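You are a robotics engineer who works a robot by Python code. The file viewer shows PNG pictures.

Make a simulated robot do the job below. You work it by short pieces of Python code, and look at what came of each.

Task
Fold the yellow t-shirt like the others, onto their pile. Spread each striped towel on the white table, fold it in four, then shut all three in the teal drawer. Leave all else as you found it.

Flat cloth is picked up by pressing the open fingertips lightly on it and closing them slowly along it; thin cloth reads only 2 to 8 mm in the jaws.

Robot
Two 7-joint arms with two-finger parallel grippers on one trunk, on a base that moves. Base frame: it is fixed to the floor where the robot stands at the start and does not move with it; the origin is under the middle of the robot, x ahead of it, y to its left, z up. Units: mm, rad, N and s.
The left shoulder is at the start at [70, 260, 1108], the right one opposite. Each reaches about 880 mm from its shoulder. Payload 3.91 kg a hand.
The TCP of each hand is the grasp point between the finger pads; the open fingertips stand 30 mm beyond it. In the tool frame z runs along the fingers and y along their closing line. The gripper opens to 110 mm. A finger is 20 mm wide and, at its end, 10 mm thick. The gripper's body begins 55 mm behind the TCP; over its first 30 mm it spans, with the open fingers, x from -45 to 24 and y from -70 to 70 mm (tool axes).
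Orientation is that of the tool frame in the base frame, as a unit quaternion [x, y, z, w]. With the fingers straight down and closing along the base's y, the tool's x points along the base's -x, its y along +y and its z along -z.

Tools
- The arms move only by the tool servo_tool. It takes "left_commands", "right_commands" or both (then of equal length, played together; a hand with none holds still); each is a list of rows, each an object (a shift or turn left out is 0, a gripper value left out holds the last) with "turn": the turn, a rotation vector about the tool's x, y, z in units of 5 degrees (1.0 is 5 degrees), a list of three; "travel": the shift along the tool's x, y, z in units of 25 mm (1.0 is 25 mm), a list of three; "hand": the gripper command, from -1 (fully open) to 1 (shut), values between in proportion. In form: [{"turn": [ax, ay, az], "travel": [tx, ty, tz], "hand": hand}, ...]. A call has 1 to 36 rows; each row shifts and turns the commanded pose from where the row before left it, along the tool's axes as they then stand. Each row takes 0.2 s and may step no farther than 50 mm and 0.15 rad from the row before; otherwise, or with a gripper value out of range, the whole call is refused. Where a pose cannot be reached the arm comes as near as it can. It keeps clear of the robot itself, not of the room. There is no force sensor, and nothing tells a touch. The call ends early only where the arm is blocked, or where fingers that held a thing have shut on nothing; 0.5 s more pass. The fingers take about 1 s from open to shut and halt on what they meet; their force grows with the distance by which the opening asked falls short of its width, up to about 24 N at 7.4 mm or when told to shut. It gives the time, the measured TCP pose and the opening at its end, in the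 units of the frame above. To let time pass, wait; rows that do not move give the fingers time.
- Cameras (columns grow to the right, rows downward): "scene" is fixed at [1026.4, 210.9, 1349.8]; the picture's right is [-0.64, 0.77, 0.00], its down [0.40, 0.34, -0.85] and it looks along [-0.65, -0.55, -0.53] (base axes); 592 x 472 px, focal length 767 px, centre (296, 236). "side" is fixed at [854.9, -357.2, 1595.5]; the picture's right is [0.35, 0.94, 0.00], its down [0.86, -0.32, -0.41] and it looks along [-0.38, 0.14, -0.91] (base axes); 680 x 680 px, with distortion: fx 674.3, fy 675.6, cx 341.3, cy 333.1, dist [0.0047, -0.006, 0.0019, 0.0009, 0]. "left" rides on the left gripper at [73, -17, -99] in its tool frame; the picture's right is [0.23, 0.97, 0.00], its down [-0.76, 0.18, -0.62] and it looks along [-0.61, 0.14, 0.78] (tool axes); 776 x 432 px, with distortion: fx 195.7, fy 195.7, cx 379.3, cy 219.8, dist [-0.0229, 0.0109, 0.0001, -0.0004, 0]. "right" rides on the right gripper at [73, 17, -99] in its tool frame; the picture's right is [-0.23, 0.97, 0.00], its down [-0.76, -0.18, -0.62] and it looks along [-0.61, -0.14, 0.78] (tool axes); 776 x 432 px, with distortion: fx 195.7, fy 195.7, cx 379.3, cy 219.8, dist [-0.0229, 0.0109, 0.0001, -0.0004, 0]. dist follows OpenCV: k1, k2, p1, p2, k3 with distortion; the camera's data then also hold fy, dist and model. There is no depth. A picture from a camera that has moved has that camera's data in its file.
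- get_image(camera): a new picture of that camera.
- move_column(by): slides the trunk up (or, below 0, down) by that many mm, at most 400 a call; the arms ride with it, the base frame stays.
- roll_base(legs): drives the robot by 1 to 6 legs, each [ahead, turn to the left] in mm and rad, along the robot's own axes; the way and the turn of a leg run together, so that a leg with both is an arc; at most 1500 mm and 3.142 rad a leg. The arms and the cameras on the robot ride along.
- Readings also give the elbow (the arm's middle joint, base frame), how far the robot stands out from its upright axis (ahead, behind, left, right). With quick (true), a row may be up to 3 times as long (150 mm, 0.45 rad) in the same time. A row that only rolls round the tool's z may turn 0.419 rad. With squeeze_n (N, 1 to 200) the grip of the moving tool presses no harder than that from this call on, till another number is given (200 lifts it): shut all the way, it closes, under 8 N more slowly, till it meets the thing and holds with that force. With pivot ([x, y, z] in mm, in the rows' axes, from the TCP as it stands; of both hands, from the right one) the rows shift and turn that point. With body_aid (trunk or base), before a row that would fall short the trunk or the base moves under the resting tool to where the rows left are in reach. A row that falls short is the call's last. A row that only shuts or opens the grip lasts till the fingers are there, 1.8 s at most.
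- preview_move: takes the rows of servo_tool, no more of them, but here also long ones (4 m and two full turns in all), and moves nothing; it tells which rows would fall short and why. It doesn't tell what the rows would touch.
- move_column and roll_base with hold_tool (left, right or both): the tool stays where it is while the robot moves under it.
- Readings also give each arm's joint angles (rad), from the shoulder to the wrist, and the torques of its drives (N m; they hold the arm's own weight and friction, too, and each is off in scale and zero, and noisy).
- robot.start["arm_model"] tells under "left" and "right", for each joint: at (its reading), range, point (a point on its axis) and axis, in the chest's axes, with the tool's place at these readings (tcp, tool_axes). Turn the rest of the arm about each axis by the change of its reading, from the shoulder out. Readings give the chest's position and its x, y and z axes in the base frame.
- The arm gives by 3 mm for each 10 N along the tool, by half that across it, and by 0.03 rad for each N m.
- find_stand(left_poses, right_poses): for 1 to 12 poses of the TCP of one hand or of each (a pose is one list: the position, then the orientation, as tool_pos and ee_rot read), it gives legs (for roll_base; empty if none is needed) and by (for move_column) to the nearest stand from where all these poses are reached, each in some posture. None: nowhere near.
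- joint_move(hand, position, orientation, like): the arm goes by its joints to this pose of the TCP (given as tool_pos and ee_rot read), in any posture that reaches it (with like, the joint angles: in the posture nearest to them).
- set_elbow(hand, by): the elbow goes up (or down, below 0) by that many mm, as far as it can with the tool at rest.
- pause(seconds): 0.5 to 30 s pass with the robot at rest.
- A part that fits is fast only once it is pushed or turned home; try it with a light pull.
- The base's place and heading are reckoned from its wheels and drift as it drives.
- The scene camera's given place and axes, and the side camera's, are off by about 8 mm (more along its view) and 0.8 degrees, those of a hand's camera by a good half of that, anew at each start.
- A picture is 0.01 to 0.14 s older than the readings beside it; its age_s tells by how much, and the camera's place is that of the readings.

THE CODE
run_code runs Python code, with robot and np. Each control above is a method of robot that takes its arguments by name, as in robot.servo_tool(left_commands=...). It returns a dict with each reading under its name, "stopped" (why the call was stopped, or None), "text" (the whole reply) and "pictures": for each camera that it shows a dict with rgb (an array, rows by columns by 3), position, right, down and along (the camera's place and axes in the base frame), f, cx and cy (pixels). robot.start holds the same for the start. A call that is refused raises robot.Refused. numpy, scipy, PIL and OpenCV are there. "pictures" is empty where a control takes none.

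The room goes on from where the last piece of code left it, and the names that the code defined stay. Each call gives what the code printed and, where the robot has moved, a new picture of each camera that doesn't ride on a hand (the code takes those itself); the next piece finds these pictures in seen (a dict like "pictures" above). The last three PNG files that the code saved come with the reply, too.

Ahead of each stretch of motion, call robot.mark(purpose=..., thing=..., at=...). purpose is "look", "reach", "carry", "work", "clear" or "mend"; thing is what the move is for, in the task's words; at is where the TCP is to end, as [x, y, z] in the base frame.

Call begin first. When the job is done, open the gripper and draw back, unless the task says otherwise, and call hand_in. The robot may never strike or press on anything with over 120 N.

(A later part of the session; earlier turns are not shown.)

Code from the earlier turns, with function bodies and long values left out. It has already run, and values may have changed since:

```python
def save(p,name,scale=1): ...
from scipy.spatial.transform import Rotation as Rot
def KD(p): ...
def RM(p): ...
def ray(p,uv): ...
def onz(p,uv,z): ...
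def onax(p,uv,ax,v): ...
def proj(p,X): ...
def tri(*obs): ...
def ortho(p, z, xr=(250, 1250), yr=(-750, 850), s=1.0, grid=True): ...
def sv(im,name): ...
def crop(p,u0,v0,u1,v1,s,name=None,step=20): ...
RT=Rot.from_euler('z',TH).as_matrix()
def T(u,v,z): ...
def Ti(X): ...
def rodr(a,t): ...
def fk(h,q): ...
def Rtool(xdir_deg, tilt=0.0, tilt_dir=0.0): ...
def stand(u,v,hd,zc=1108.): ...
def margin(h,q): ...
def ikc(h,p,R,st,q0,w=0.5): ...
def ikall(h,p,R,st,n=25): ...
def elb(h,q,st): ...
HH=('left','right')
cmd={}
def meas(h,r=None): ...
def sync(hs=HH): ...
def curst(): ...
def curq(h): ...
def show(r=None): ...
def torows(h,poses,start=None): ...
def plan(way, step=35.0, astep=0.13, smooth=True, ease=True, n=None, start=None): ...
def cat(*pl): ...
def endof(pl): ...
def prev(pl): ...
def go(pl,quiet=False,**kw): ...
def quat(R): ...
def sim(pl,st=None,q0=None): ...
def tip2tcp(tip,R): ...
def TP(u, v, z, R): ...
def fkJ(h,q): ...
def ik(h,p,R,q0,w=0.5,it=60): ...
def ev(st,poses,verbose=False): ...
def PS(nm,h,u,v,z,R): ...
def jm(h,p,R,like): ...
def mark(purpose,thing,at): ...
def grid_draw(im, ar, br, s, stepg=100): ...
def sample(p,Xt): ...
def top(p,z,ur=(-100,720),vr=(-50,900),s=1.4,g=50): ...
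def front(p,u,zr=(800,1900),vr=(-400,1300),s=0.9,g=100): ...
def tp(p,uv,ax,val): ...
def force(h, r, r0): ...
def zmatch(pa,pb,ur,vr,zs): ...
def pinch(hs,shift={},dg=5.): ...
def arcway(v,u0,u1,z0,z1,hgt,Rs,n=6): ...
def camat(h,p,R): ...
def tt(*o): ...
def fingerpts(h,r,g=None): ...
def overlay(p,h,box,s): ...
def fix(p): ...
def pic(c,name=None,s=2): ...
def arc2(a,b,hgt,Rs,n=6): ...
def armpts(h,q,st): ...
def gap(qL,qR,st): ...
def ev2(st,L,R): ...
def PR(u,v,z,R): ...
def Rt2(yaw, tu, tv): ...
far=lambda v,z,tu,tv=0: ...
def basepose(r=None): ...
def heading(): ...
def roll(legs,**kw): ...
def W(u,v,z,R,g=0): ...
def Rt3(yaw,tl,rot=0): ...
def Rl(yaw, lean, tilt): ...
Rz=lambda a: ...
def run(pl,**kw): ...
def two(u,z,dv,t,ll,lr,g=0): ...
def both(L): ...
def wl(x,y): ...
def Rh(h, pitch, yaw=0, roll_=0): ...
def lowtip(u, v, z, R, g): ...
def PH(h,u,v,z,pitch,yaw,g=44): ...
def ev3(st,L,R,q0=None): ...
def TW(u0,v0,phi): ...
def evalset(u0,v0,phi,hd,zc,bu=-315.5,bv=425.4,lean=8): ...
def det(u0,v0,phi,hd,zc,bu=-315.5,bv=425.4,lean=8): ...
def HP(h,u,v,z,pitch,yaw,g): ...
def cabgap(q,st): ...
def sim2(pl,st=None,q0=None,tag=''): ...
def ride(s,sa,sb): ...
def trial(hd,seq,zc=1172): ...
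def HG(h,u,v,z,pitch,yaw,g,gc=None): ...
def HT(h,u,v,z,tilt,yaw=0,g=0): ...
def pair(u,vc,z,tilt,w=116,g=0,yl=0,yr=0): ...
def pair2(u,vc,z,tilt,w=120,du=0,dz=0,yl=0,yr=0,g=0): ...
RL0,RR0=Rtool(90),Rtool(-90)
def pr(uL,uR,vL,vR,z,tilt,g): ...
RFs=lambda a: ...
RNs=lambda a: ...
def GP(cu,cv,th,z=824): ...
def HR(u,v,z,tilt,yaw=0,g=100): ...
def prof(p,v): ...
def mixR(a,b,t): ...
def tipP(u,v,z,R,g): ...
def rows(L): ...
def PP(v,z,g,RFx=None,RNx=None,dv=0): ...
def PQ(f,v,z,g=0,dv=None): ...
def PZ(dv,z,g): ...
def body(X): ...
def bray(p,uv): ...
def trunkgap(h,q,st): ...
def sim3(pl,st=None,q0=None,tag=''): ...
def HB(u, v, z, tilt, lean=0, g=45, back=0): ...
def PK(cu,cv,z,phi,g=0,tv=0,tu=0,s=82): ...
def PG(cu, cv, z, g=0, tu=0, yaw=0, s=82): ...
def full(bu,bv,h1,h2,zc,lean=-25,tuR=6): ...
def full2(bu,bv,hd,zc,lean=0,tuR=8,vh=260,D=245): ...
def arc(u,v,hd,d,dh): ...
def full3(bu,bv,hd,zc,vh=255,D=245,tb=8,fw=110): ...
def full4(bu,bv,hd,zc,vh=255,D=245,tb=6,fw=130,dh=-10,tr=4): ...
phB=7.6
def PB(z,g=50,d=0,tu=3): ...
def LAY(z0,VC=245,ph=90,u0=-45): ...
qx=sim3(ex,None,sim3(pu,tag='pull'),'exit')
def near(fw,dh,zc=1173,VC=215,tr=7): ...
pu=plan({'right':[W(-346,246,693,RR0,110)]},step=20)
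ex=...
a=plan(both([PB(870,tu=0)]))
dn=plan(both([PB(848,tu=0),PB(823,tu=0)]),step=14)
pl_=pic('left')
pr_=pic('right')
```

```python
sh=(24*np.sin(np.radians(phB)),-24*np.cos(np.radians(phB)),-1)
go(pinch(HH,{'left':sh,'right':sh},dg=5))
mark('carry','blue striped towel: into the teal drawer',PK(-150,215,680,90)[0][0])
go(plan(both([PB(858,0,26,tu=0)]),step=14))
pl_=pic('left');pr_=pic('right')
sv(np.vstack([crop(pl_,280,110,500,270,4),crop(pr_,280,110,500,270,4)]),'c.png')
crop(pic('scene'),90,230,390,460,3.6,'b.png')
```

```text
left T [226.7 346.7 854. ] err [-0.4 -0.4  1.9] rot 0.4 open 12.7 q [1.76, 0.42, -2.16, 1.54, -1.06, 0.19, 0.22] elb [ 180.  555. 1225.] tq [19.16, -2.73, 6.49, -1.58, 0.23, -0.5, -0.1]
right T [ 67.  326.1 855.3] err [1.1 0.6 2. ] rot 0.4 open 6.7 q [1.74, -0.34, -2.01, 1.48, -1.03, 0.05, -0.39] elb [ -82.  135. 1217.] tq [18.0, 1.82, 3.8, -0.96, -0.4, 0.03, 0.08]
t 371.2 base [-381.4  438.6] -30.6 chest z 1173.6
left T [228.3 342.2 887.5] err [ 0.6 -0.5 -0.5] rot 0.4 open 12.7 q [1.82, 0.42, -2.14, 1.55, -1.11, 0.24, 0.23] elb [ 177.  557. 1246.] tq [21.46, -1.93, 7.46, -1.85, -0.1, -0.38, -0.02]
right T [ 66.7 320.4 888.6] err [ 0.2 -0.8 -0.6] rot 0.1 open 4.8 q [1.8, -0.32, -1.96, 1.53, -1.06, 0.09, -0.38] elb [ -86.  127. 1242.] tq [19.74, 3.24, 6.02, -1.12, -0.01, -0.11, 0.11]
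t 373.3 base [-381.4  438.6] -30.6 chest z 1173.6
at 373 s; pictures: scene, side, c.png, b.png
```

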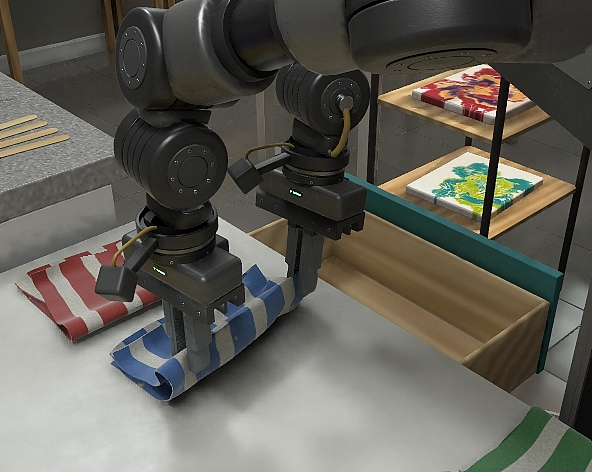

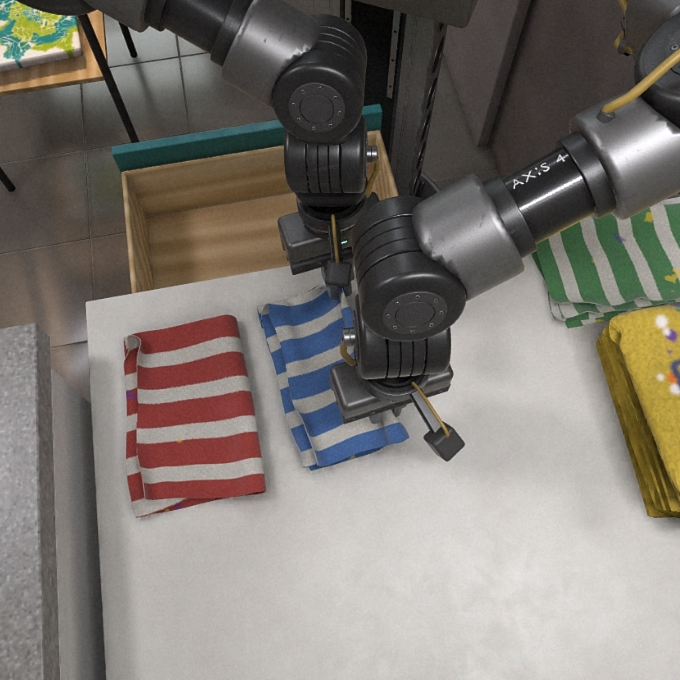

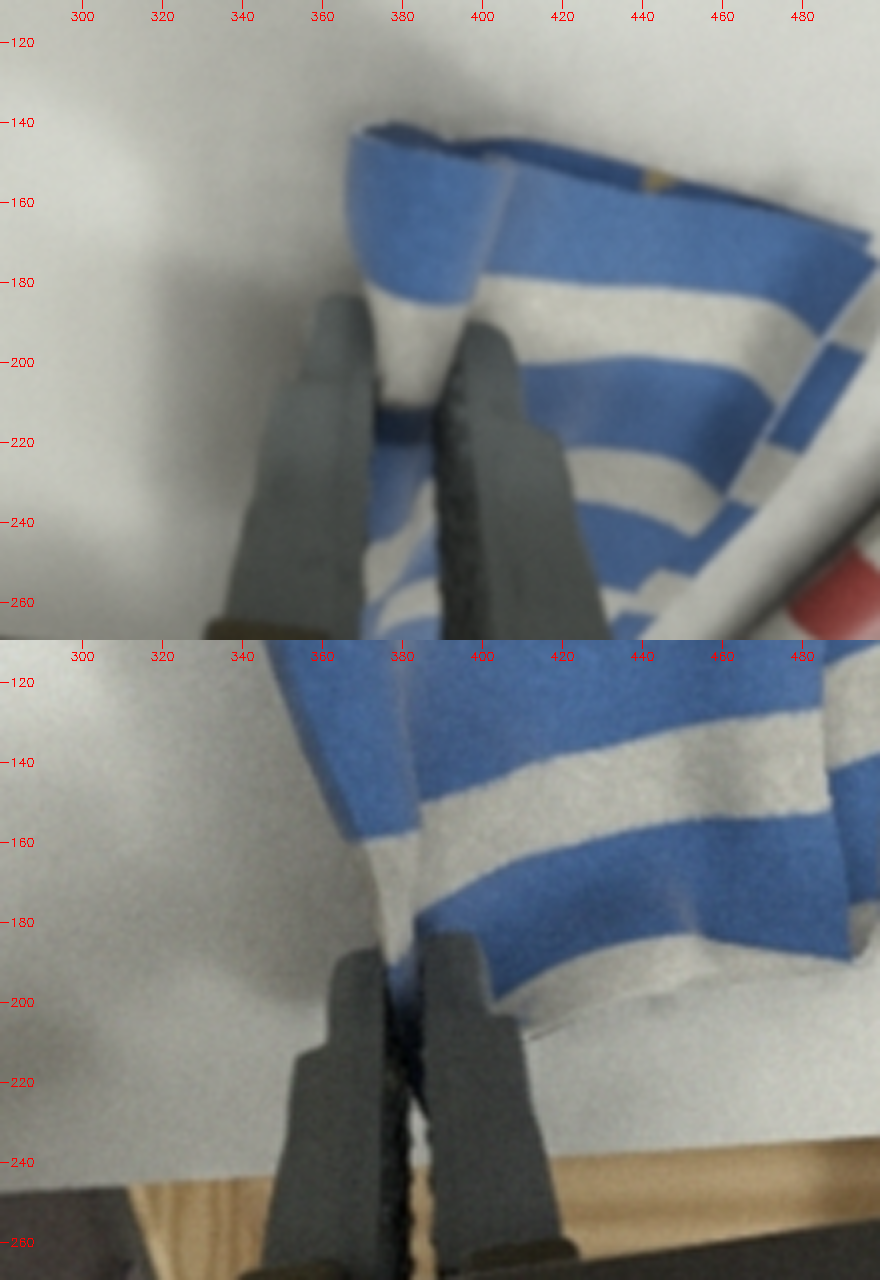

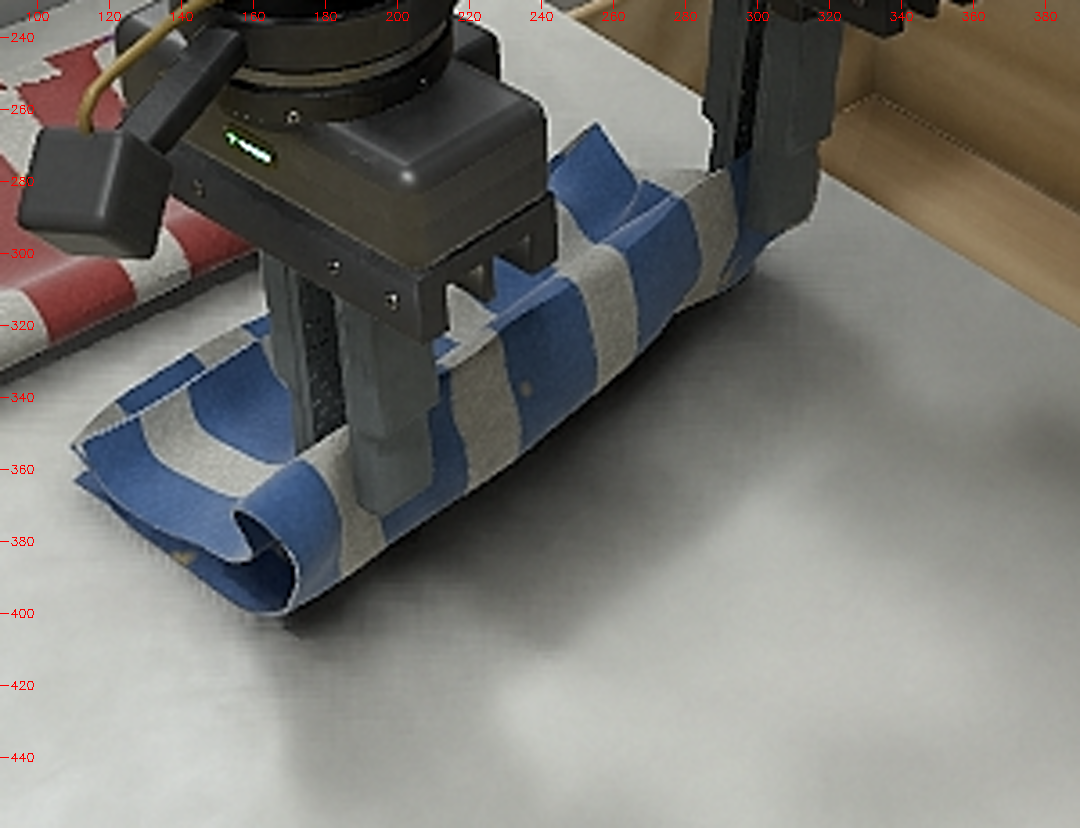

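```python
VC=215
a=plan(both([PK(146,318,900,8.5,s=79),PK(128,300,955,15,s=79),PK(45,262,965,52,s=79),PK(-52,VC,945,90,s=79)]),step=30,astep=0.12)
q=sim3(a,tag='carry');print(len(a['left']))
b=plan(both([PK(-48,VC,780,90,s=79),PK(-143,VC,678,90,s=79),PK(-168,VC,678,90,30,s=79),PK(-168,VC,735,90,30,s=79),PK(-110,VC,850,90,40,s=79)]),start=endof(a));sim3(b,None,q,'lay')
prev(cat(a,b))
run(a)
ps=pic('side');pc=pic('scene');pl_=pic('left');pr_=pic('right')
crop(ps,90,60,450,330,3.2,'a.png');crop(pc,200,60,570,400,3,'b.png')
sv(np.vstack([np.asarray(pl_['rgb']),np.asarray(pr_['rgb'])]).astype(np.uint8),'c.png')
```

```text
carry cab 255 gap 29 trunk 84 elbU -213 jump 0.21 | l e0 m0.28(j4) [2.08, 0.06, -1.9, 2.24, -1.03, 0.23, 2.69] elb[95, 447, 1351] | r e0 m0.11(j2) [2.06, 0.3, -2.05, 2.03, -0.93, 0.34, -1.94] elb[-213, -64, 1334]
16
lay cab 255 gap 31 trunk 61 elbU -226 jump 0.11 | l e0 m0.08(j7) [1.81, -0.12, -1.93, 2.25, -1.12, -0.05, 2.85] elb[84, 374, 1250] | r e0 m0.26(j4) [1.77, 0.39, -1.99, 2.2, -1.04, 0.01, -1.92] elb[-210, -103, 1233]
preview 33 rows: every row is in reach
preview 16 rows: every row is in reach
left T [-51.2 293.2 975.1] err [ 0.8 -0.8  0.1] rot 0.3 open 5.3 q [1.97, 0.09, -1.76, 2.23, -1.21, 0.22, 2.68] elb [ 115.  449. 1315.] tq [15.56, 0.83, 6.75, -1.75, -0.13, 0.07, -0.04]
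right T [-51.3 130.3 974.5] err [ 0.7 -1.  -1.7] rot 0.3 open 3.7 q [2.04, 0.31, -2.02, 2.03, -0.95, 0.34, -1.95] elb [-213.  -68. 1327.] tq [21.23, -0.27, 6.16, -2.62, 0.03, -0.17, 0.12]
t 377.1 base [-381.4  438.6] -30.6 chest z 1173.1
at 379 s; pictures: scene, side, a.png, b.png, c.png
```

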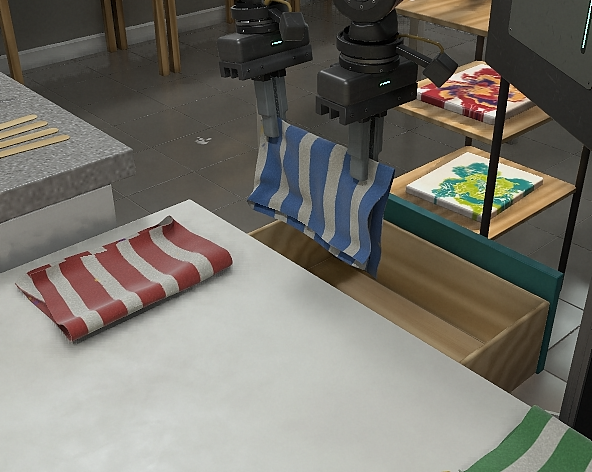

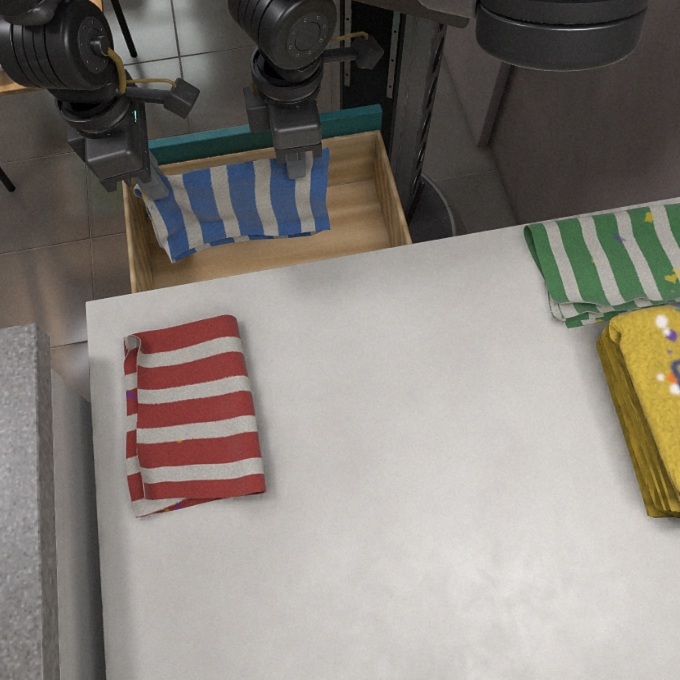

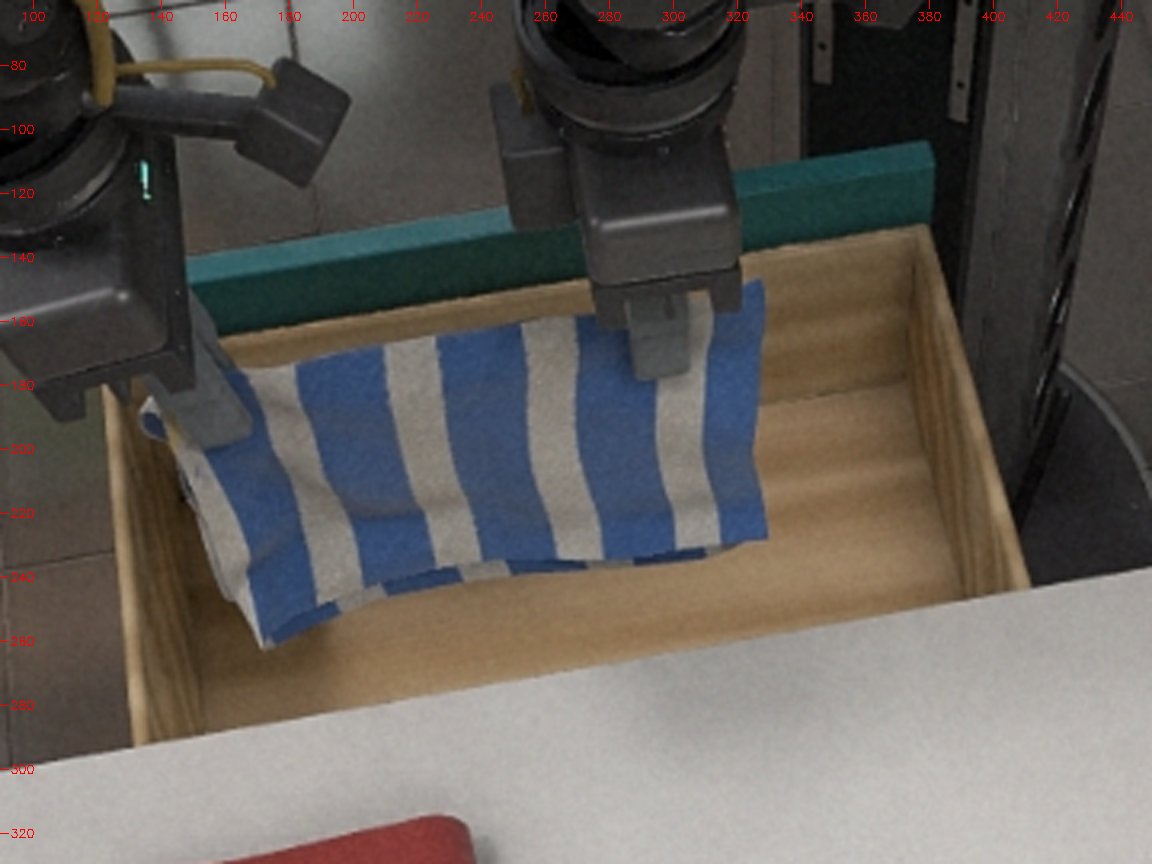

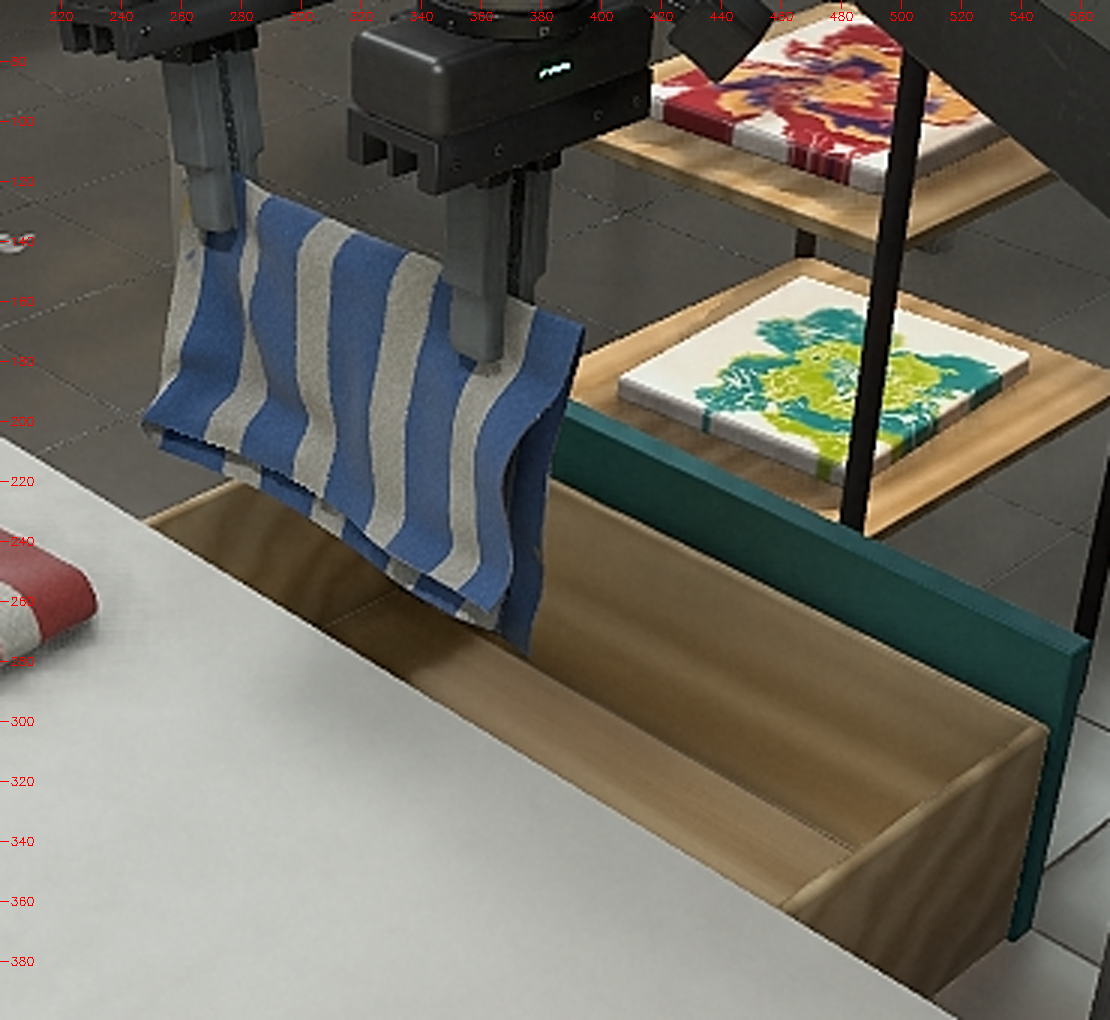

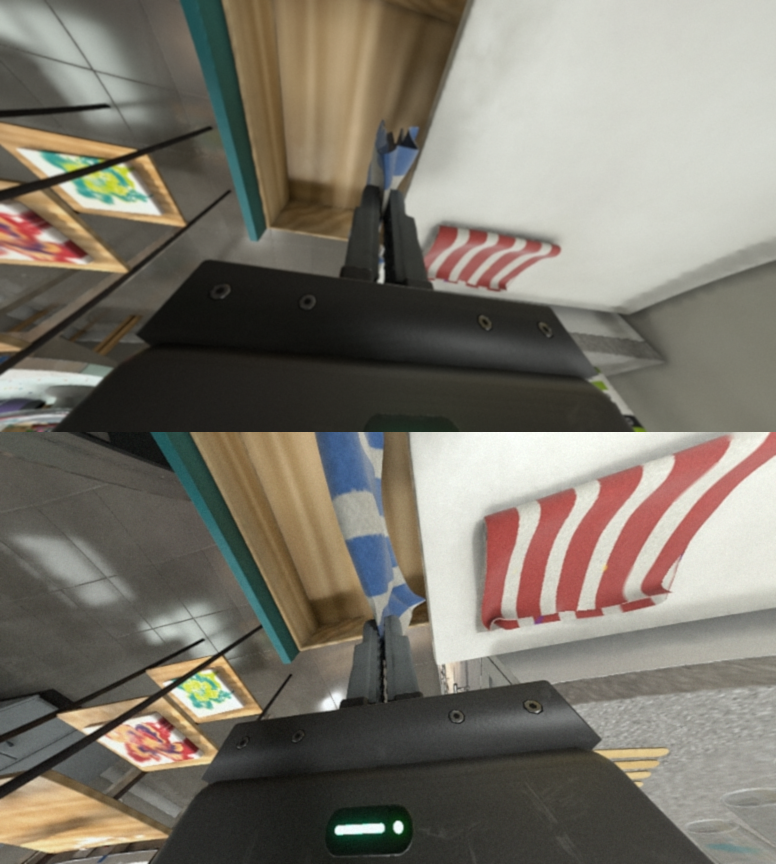

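```python
print(tt((pc,(364,264)),(ps,(329,228))),tt((pc,(247,202)),(ps,(173,262))))
sv(np.hstack([top(pl_,795,(-320,40),(0,480),1.6,20),top(pr_,795,(-320,40),(0,480),1.6,20)]),'a.png')
sv(np.hstack([top(pl_,820,(-60,40),(0,480),1.6,20),top(pr_,820,(-60,40),(0,480),1.6,20)]),'b.png')
sv(np.hstack([top(pl_,643,(-320,120),(0,480),1.6,20),top(ps,643,(-320,120),(0,480),1.6,20)]),'c.png')
```

```text
(array([-26., 323., 851.]), [3.3, 3.3]) (array([-13., 120., 854.]), [4.4, 4.4])
at 379 s; pictures: a.png, b.png, c.png
```

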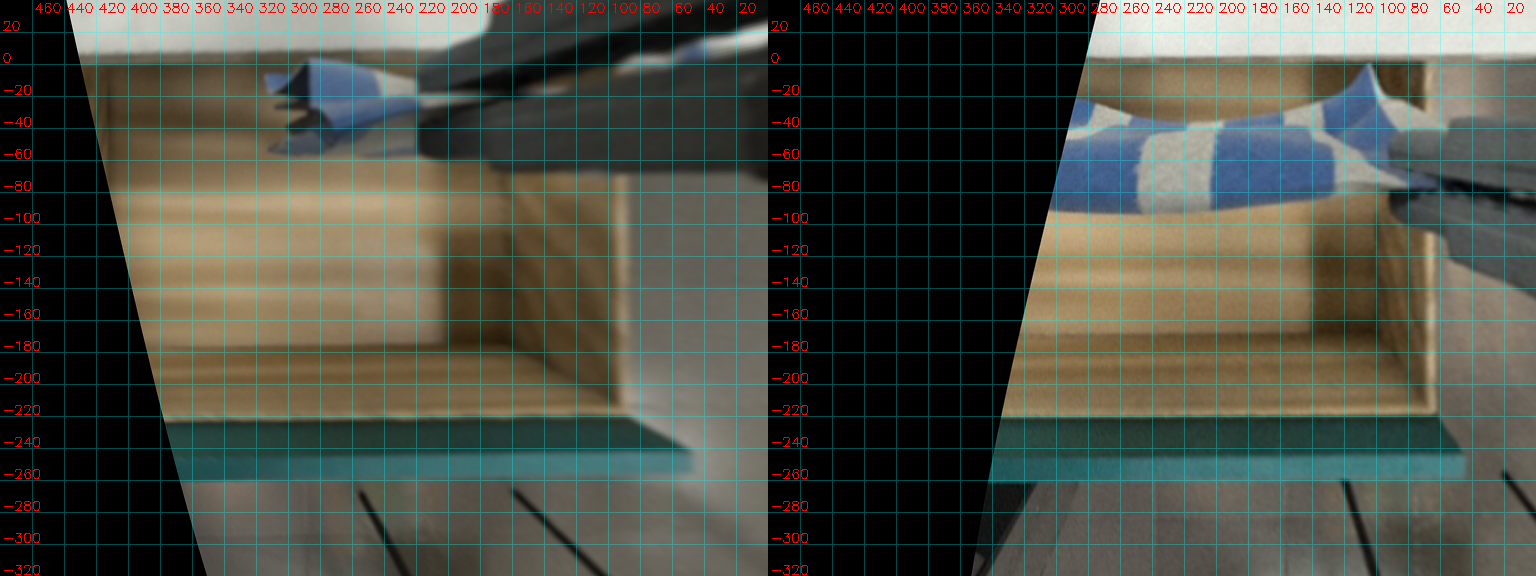

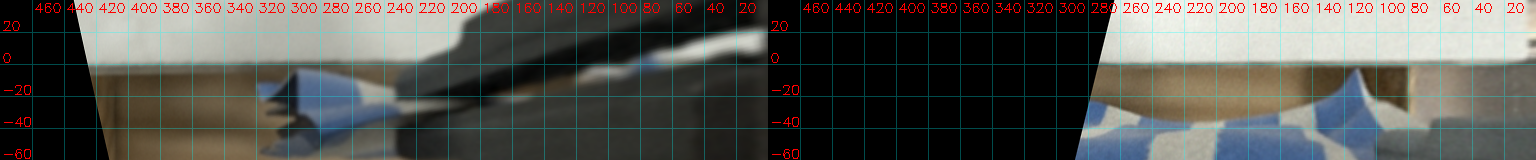

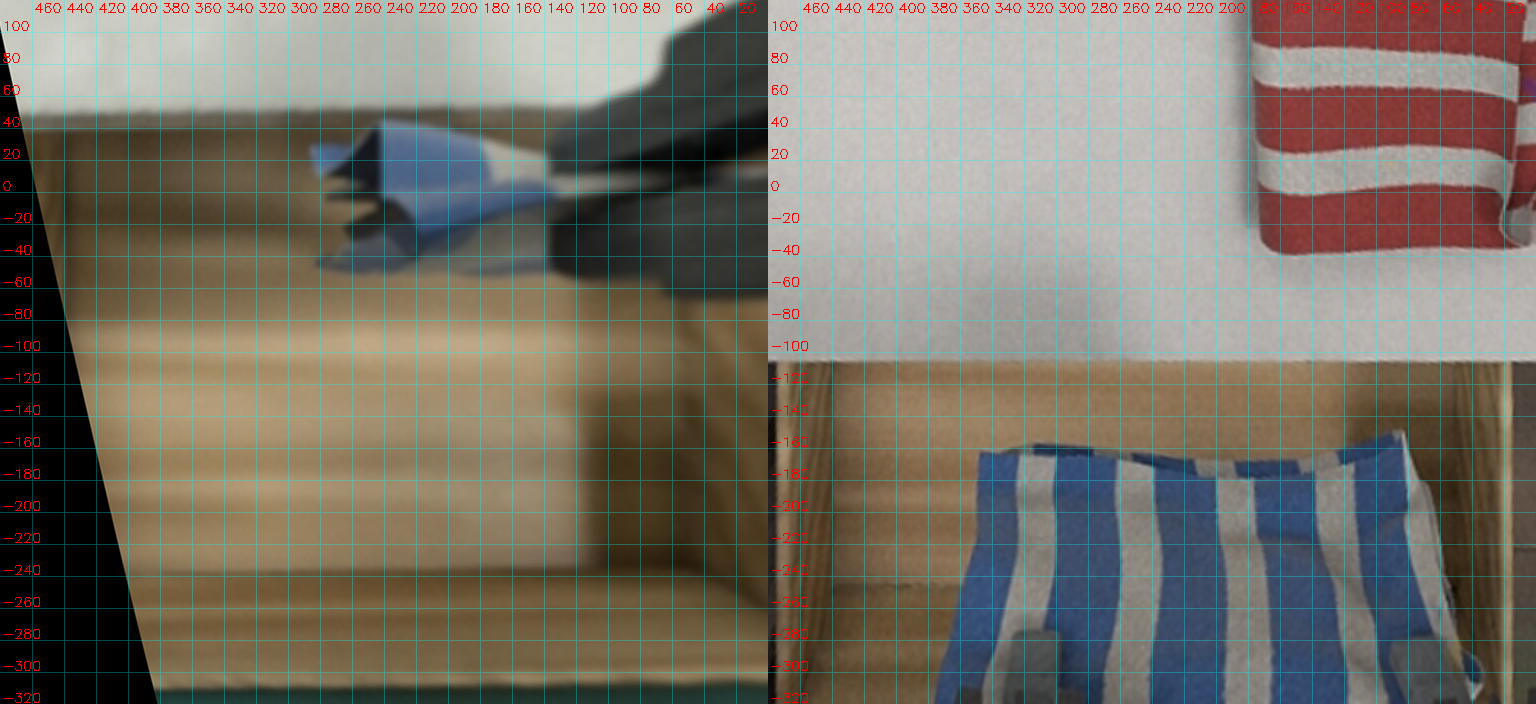

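```python
def P9(u,z,g=0,v=None): return PK(u,VC if v is None else v,z,90,g,s=79)
b=plan(both([P9(-53,860),P9(-48,800),P9(-55,765),P9(-82,736),P9(-114,700),P9(-143,669)]),step=27)
sim3(b,tag='lay')
print([(Ti(p)[[0,2]]-[0,30]).round().tolist() for p,R,g in b['left']])
run(b)
ps=pic('side');pc=pic('scene');pl_=pic('left');pr_=pic('right')
crop(ps,90,60,450,330,3.2,'a.png');crop(pc,200,100,570,420,3,'b.png')
sv(np.vstack([np.asarray(pl_['rgb']),np.asarray(pr_['rgb'])]).astype(np.uint8),'c.png')
```

```text
lay cab 255 gap 31 trunk 90 elbU -214 jump 0.14 | l e0 m0.22(j2) [1.3, -0.18, -2.14, 1.9, -1.16, -0.42, 2.61] elb[61, 366, 1057] | r e0 m0.40(j3) [1.37, 0.38, -2.16, 1.96, -0.87, -0.32, -2.21] elb[-214, -99, 1085]
[[-52.0, 932.0], [-53.0, 906.0], [-53.0, 880.0], [-53.0, 854.0], [-50.0, 828.0], [-48.0, 803.0], [-51.0, 776.0], [-62.0, 754.0], [-82.0, 736.0], [-99.0, 717.0], [-116.0, 697.0], [-134.0, 678.0], [-143.0, 669.0]]
preview 13 rows: every row is in reach
left T [-143.2  292.3  698.9] err [-0.2 -1.7 -0.1] rot 0.3 open 5.3 q [1.28, -0.17, -2.12, 1.9, -1.18, -0.43, 2.6] elb [  62.  369. 1052.] tq [14.31, -3.87, 6.86, 2.83, -0.14, -0.13, -0.08]
right T [-142.8  130.3  698.6] err [ 0.2 -1.  -1.6] rot 0.2 open 3.7 q [1.39, 0.36, -2.21, 1.96, -0.82, -0.32, -2.2] elb [-209.  -97. 1091.] tq [19.6, 0.13, 5.53, 2.41, 0.22, 0.02, 0.1]
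t 381.7 base [-381.4  438.6] -30.6 chest z 1173.1
at 382 s; pictures: scene, side, a.png, b.png, c.png
```

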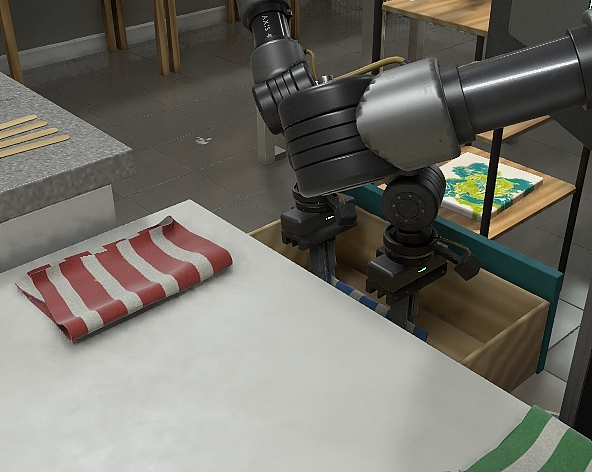

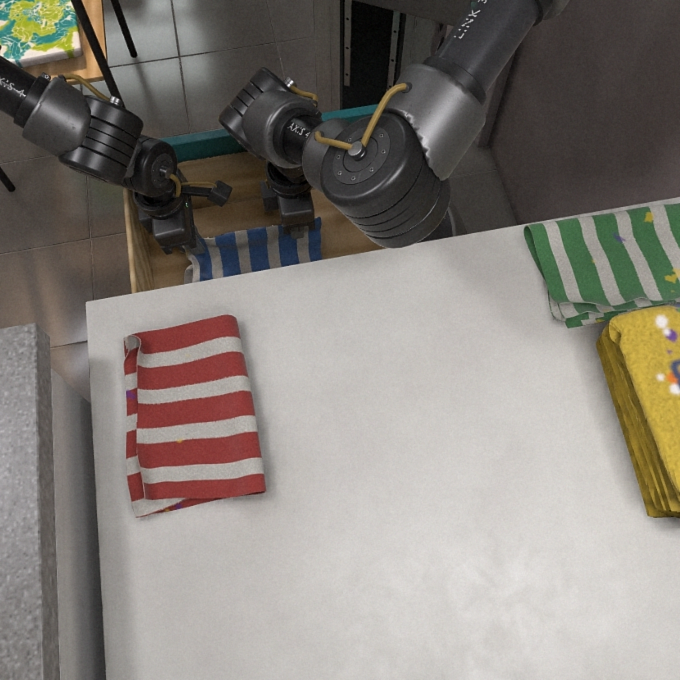

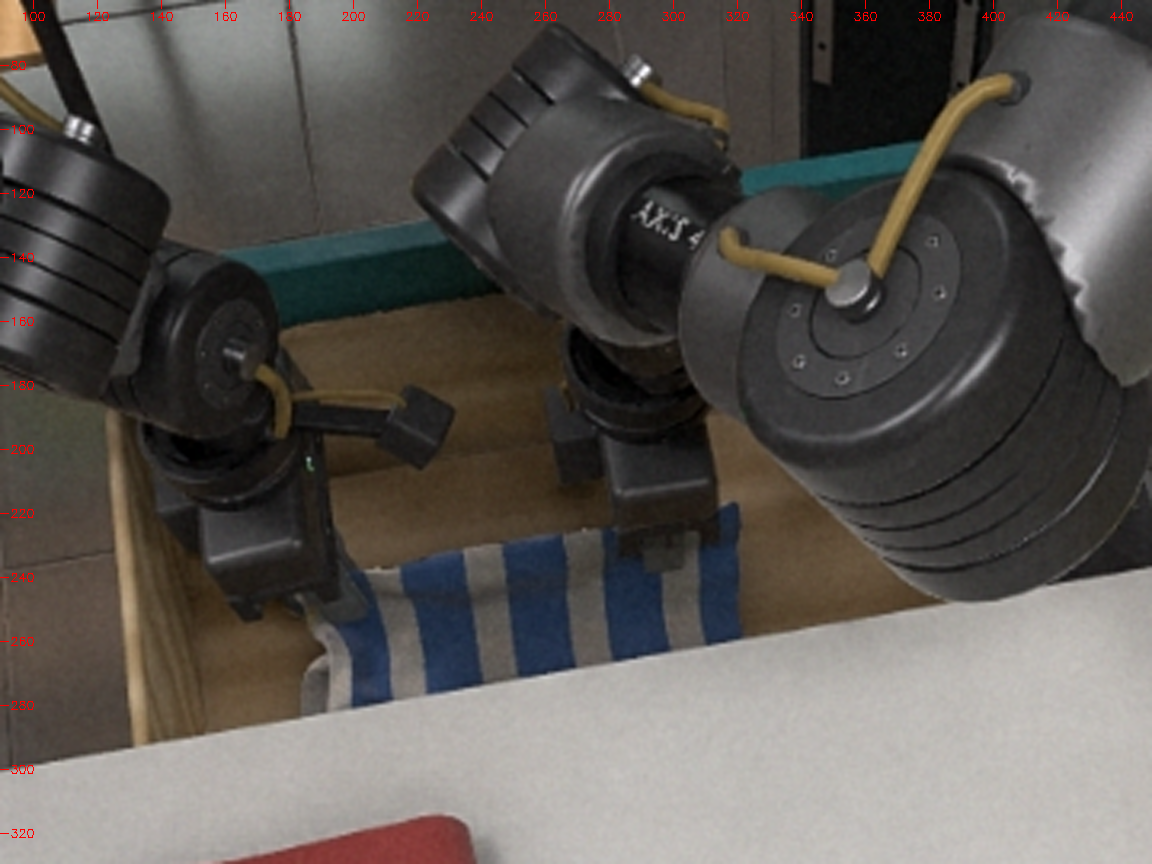

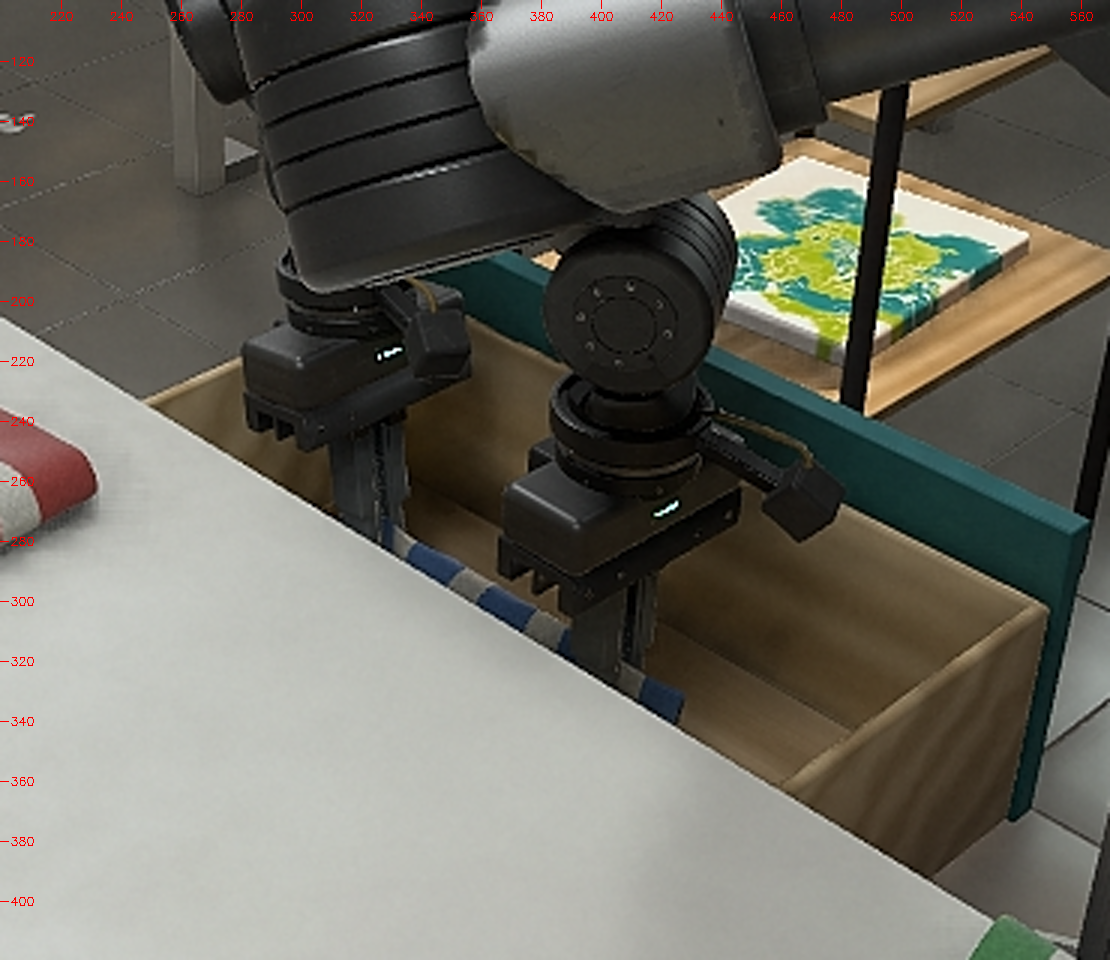

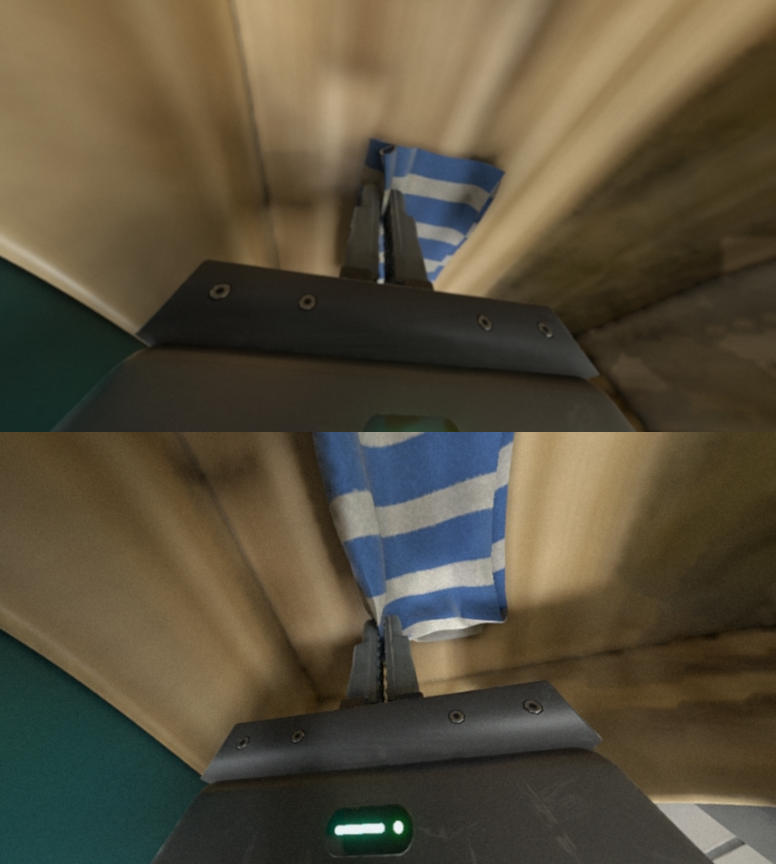

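```python
crop(pl_,320,110,540,290,5,'a.png');crop(pr_,290,0,540,230,4.4,'b.png')
sv(np.hstack([top(pl_,646,(-240,20),(80,380),2.4,20),top(pr_,646,(-240,20),(80,380),2.4,20)]),'c.png')
```

```text
at 382 s; pictures: a.png, b.png, c.png
```

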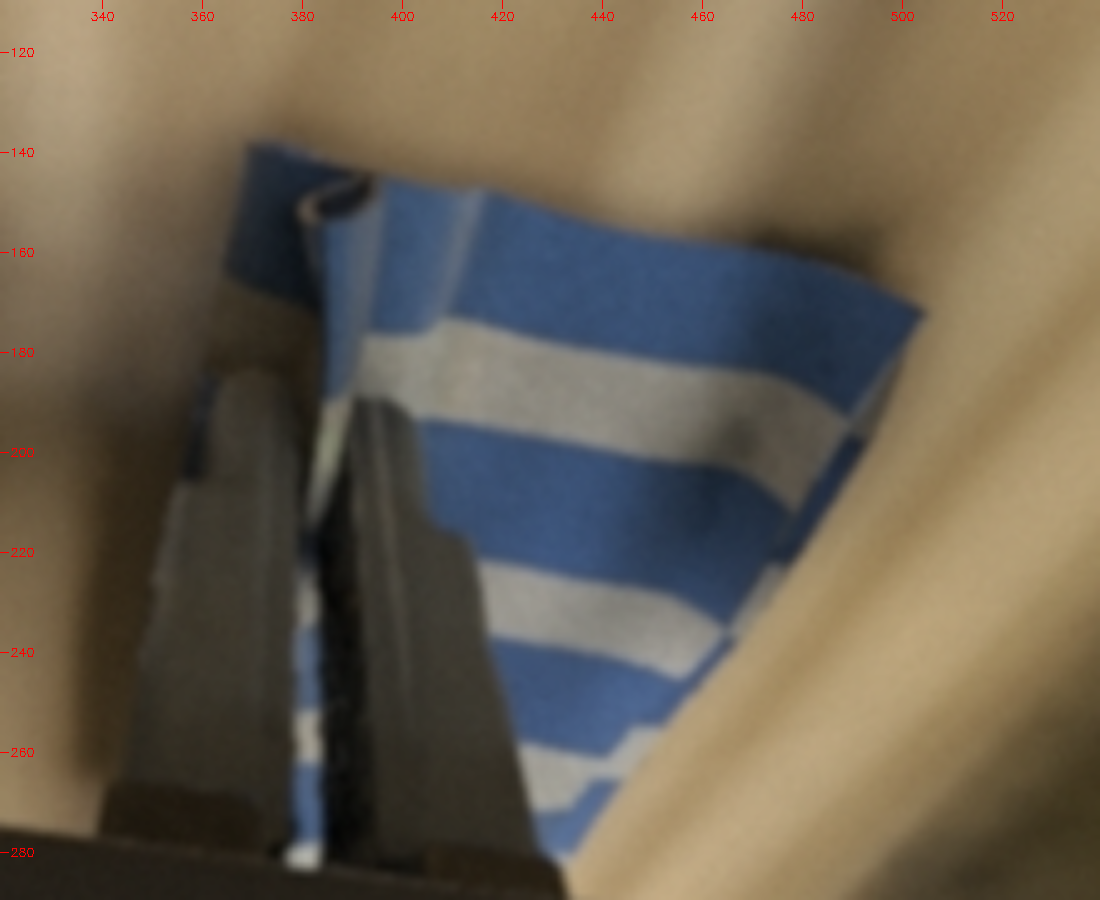

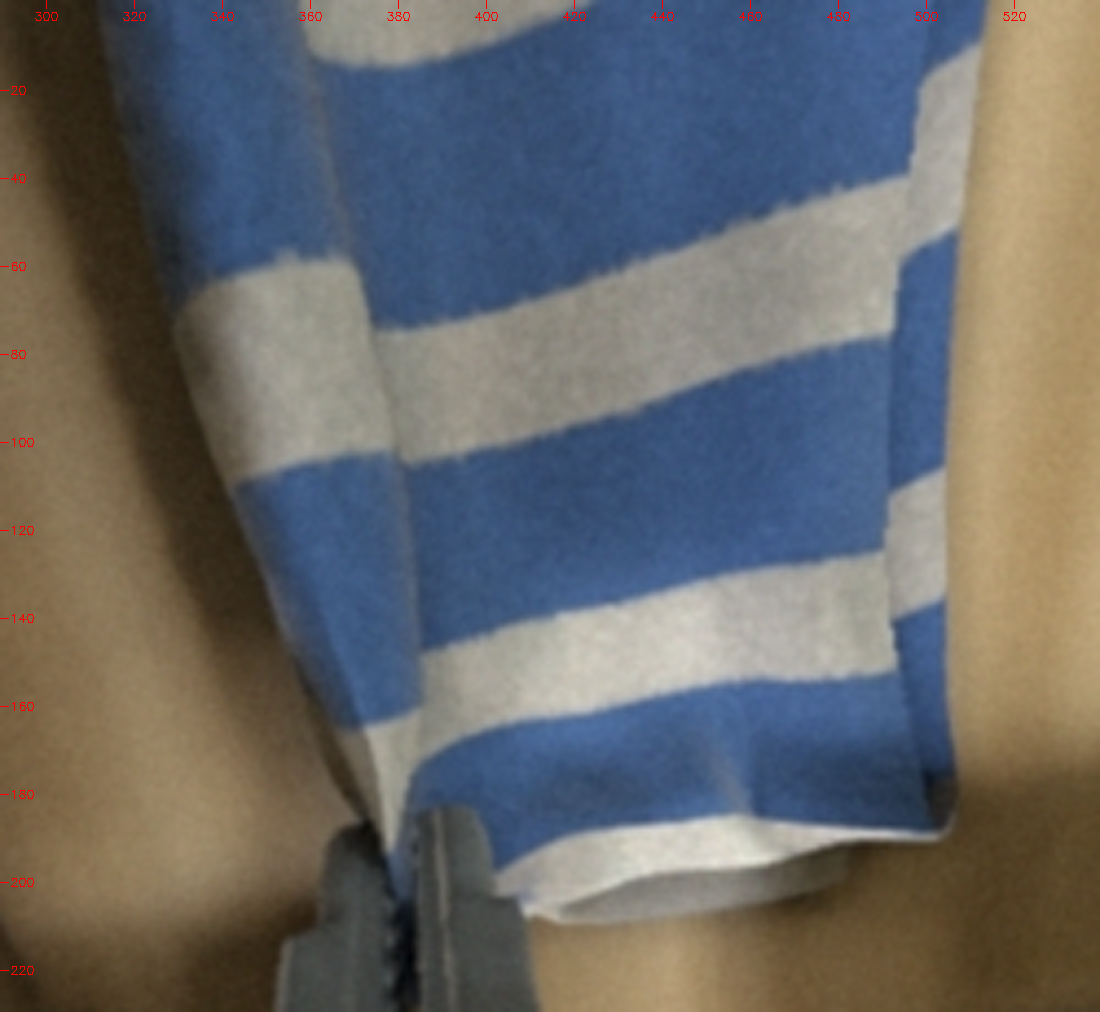

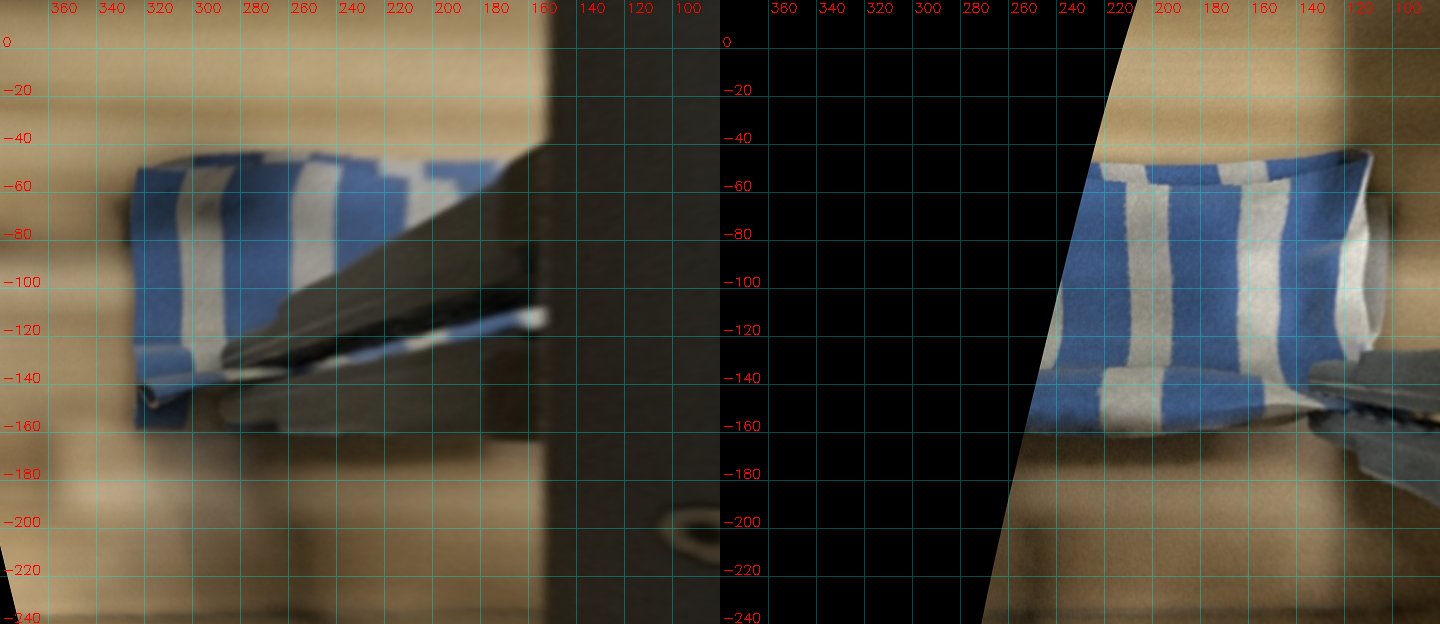

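```python
def P9t(u,z,g=0,tb=0,v=None):  # tb: wrists lean toward the table
    L,R=P9(u,z,g,v);M=RT@Rot.from_euler('y',tb,degrees=True).as_matrix()@RT.T;o=[]
    for p,Rm,gg in (L,R):
        tip=p+30*Rm[:,2];R2=M@Rm;o.append((tip-30*R2[:,2],R2,gg))
    return tuple(o)
print((P9t(0,700,0,5)[0][1][:,2]@RT).round(2))
b=plan(both([P9t(-166,668,0,4)]),step=12,ease=False);sim3(b);run(b)
pl_=pic('left');pr_=pic('right')
crop(pl_,320,110,540,290,5,'a.png')
sv(np.hstack([top(pl_,646,(-240,20),(80,380),2.4,20),top(pr_,646,(-240,20),(80,380),2.4,20)]),'c.png')
```

```text
[-0.09  0.   -1.  ]
 cab 256 gap 31 trunk 90 elbU -215 jump 0.07 | l e0 m0.23(j2) [1.26, -0.17, -2.11, 1.9, -1.14, -0.41, 2.58] elb[61, 371, 1045] | r e0 m0.40(j3) [1.36, 0.38, -2.16, 1.98, -0.91, -0.28, -2.18] elb[-215, -100, 1082]
preview 2 rows: every row is in reach
left T [-163.3  293.3  698.4] err [ 0.6 -0.7  0.5] rot 0.3 open 5.3 q [1.25, -0.16, -2.1, 1.9, -1.15, -0.41, 2.57] elb [  63.  373. 1044.] tq [13.45, -4.91, 6.9, 3.74, -0.03, -0.11, -0.1]
right T [-163.4  130.5  698.3] err [ 0.5 -0.8 -0.8] rot 0.2 open 3.7 q [1.39, 0.36, -2.22, 1.98, -0.86, -0.28, -2.16] elb [-209.  -96. 1090.] tq [19.14, -0.49, 4.68, 2.25, -0.01, -0.17, 0.09]
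t 382.7 base [-381.4  438.6] -30.6 chest z 1173.1
at 383 s; pictures: scene, side, a.png, c.png
```

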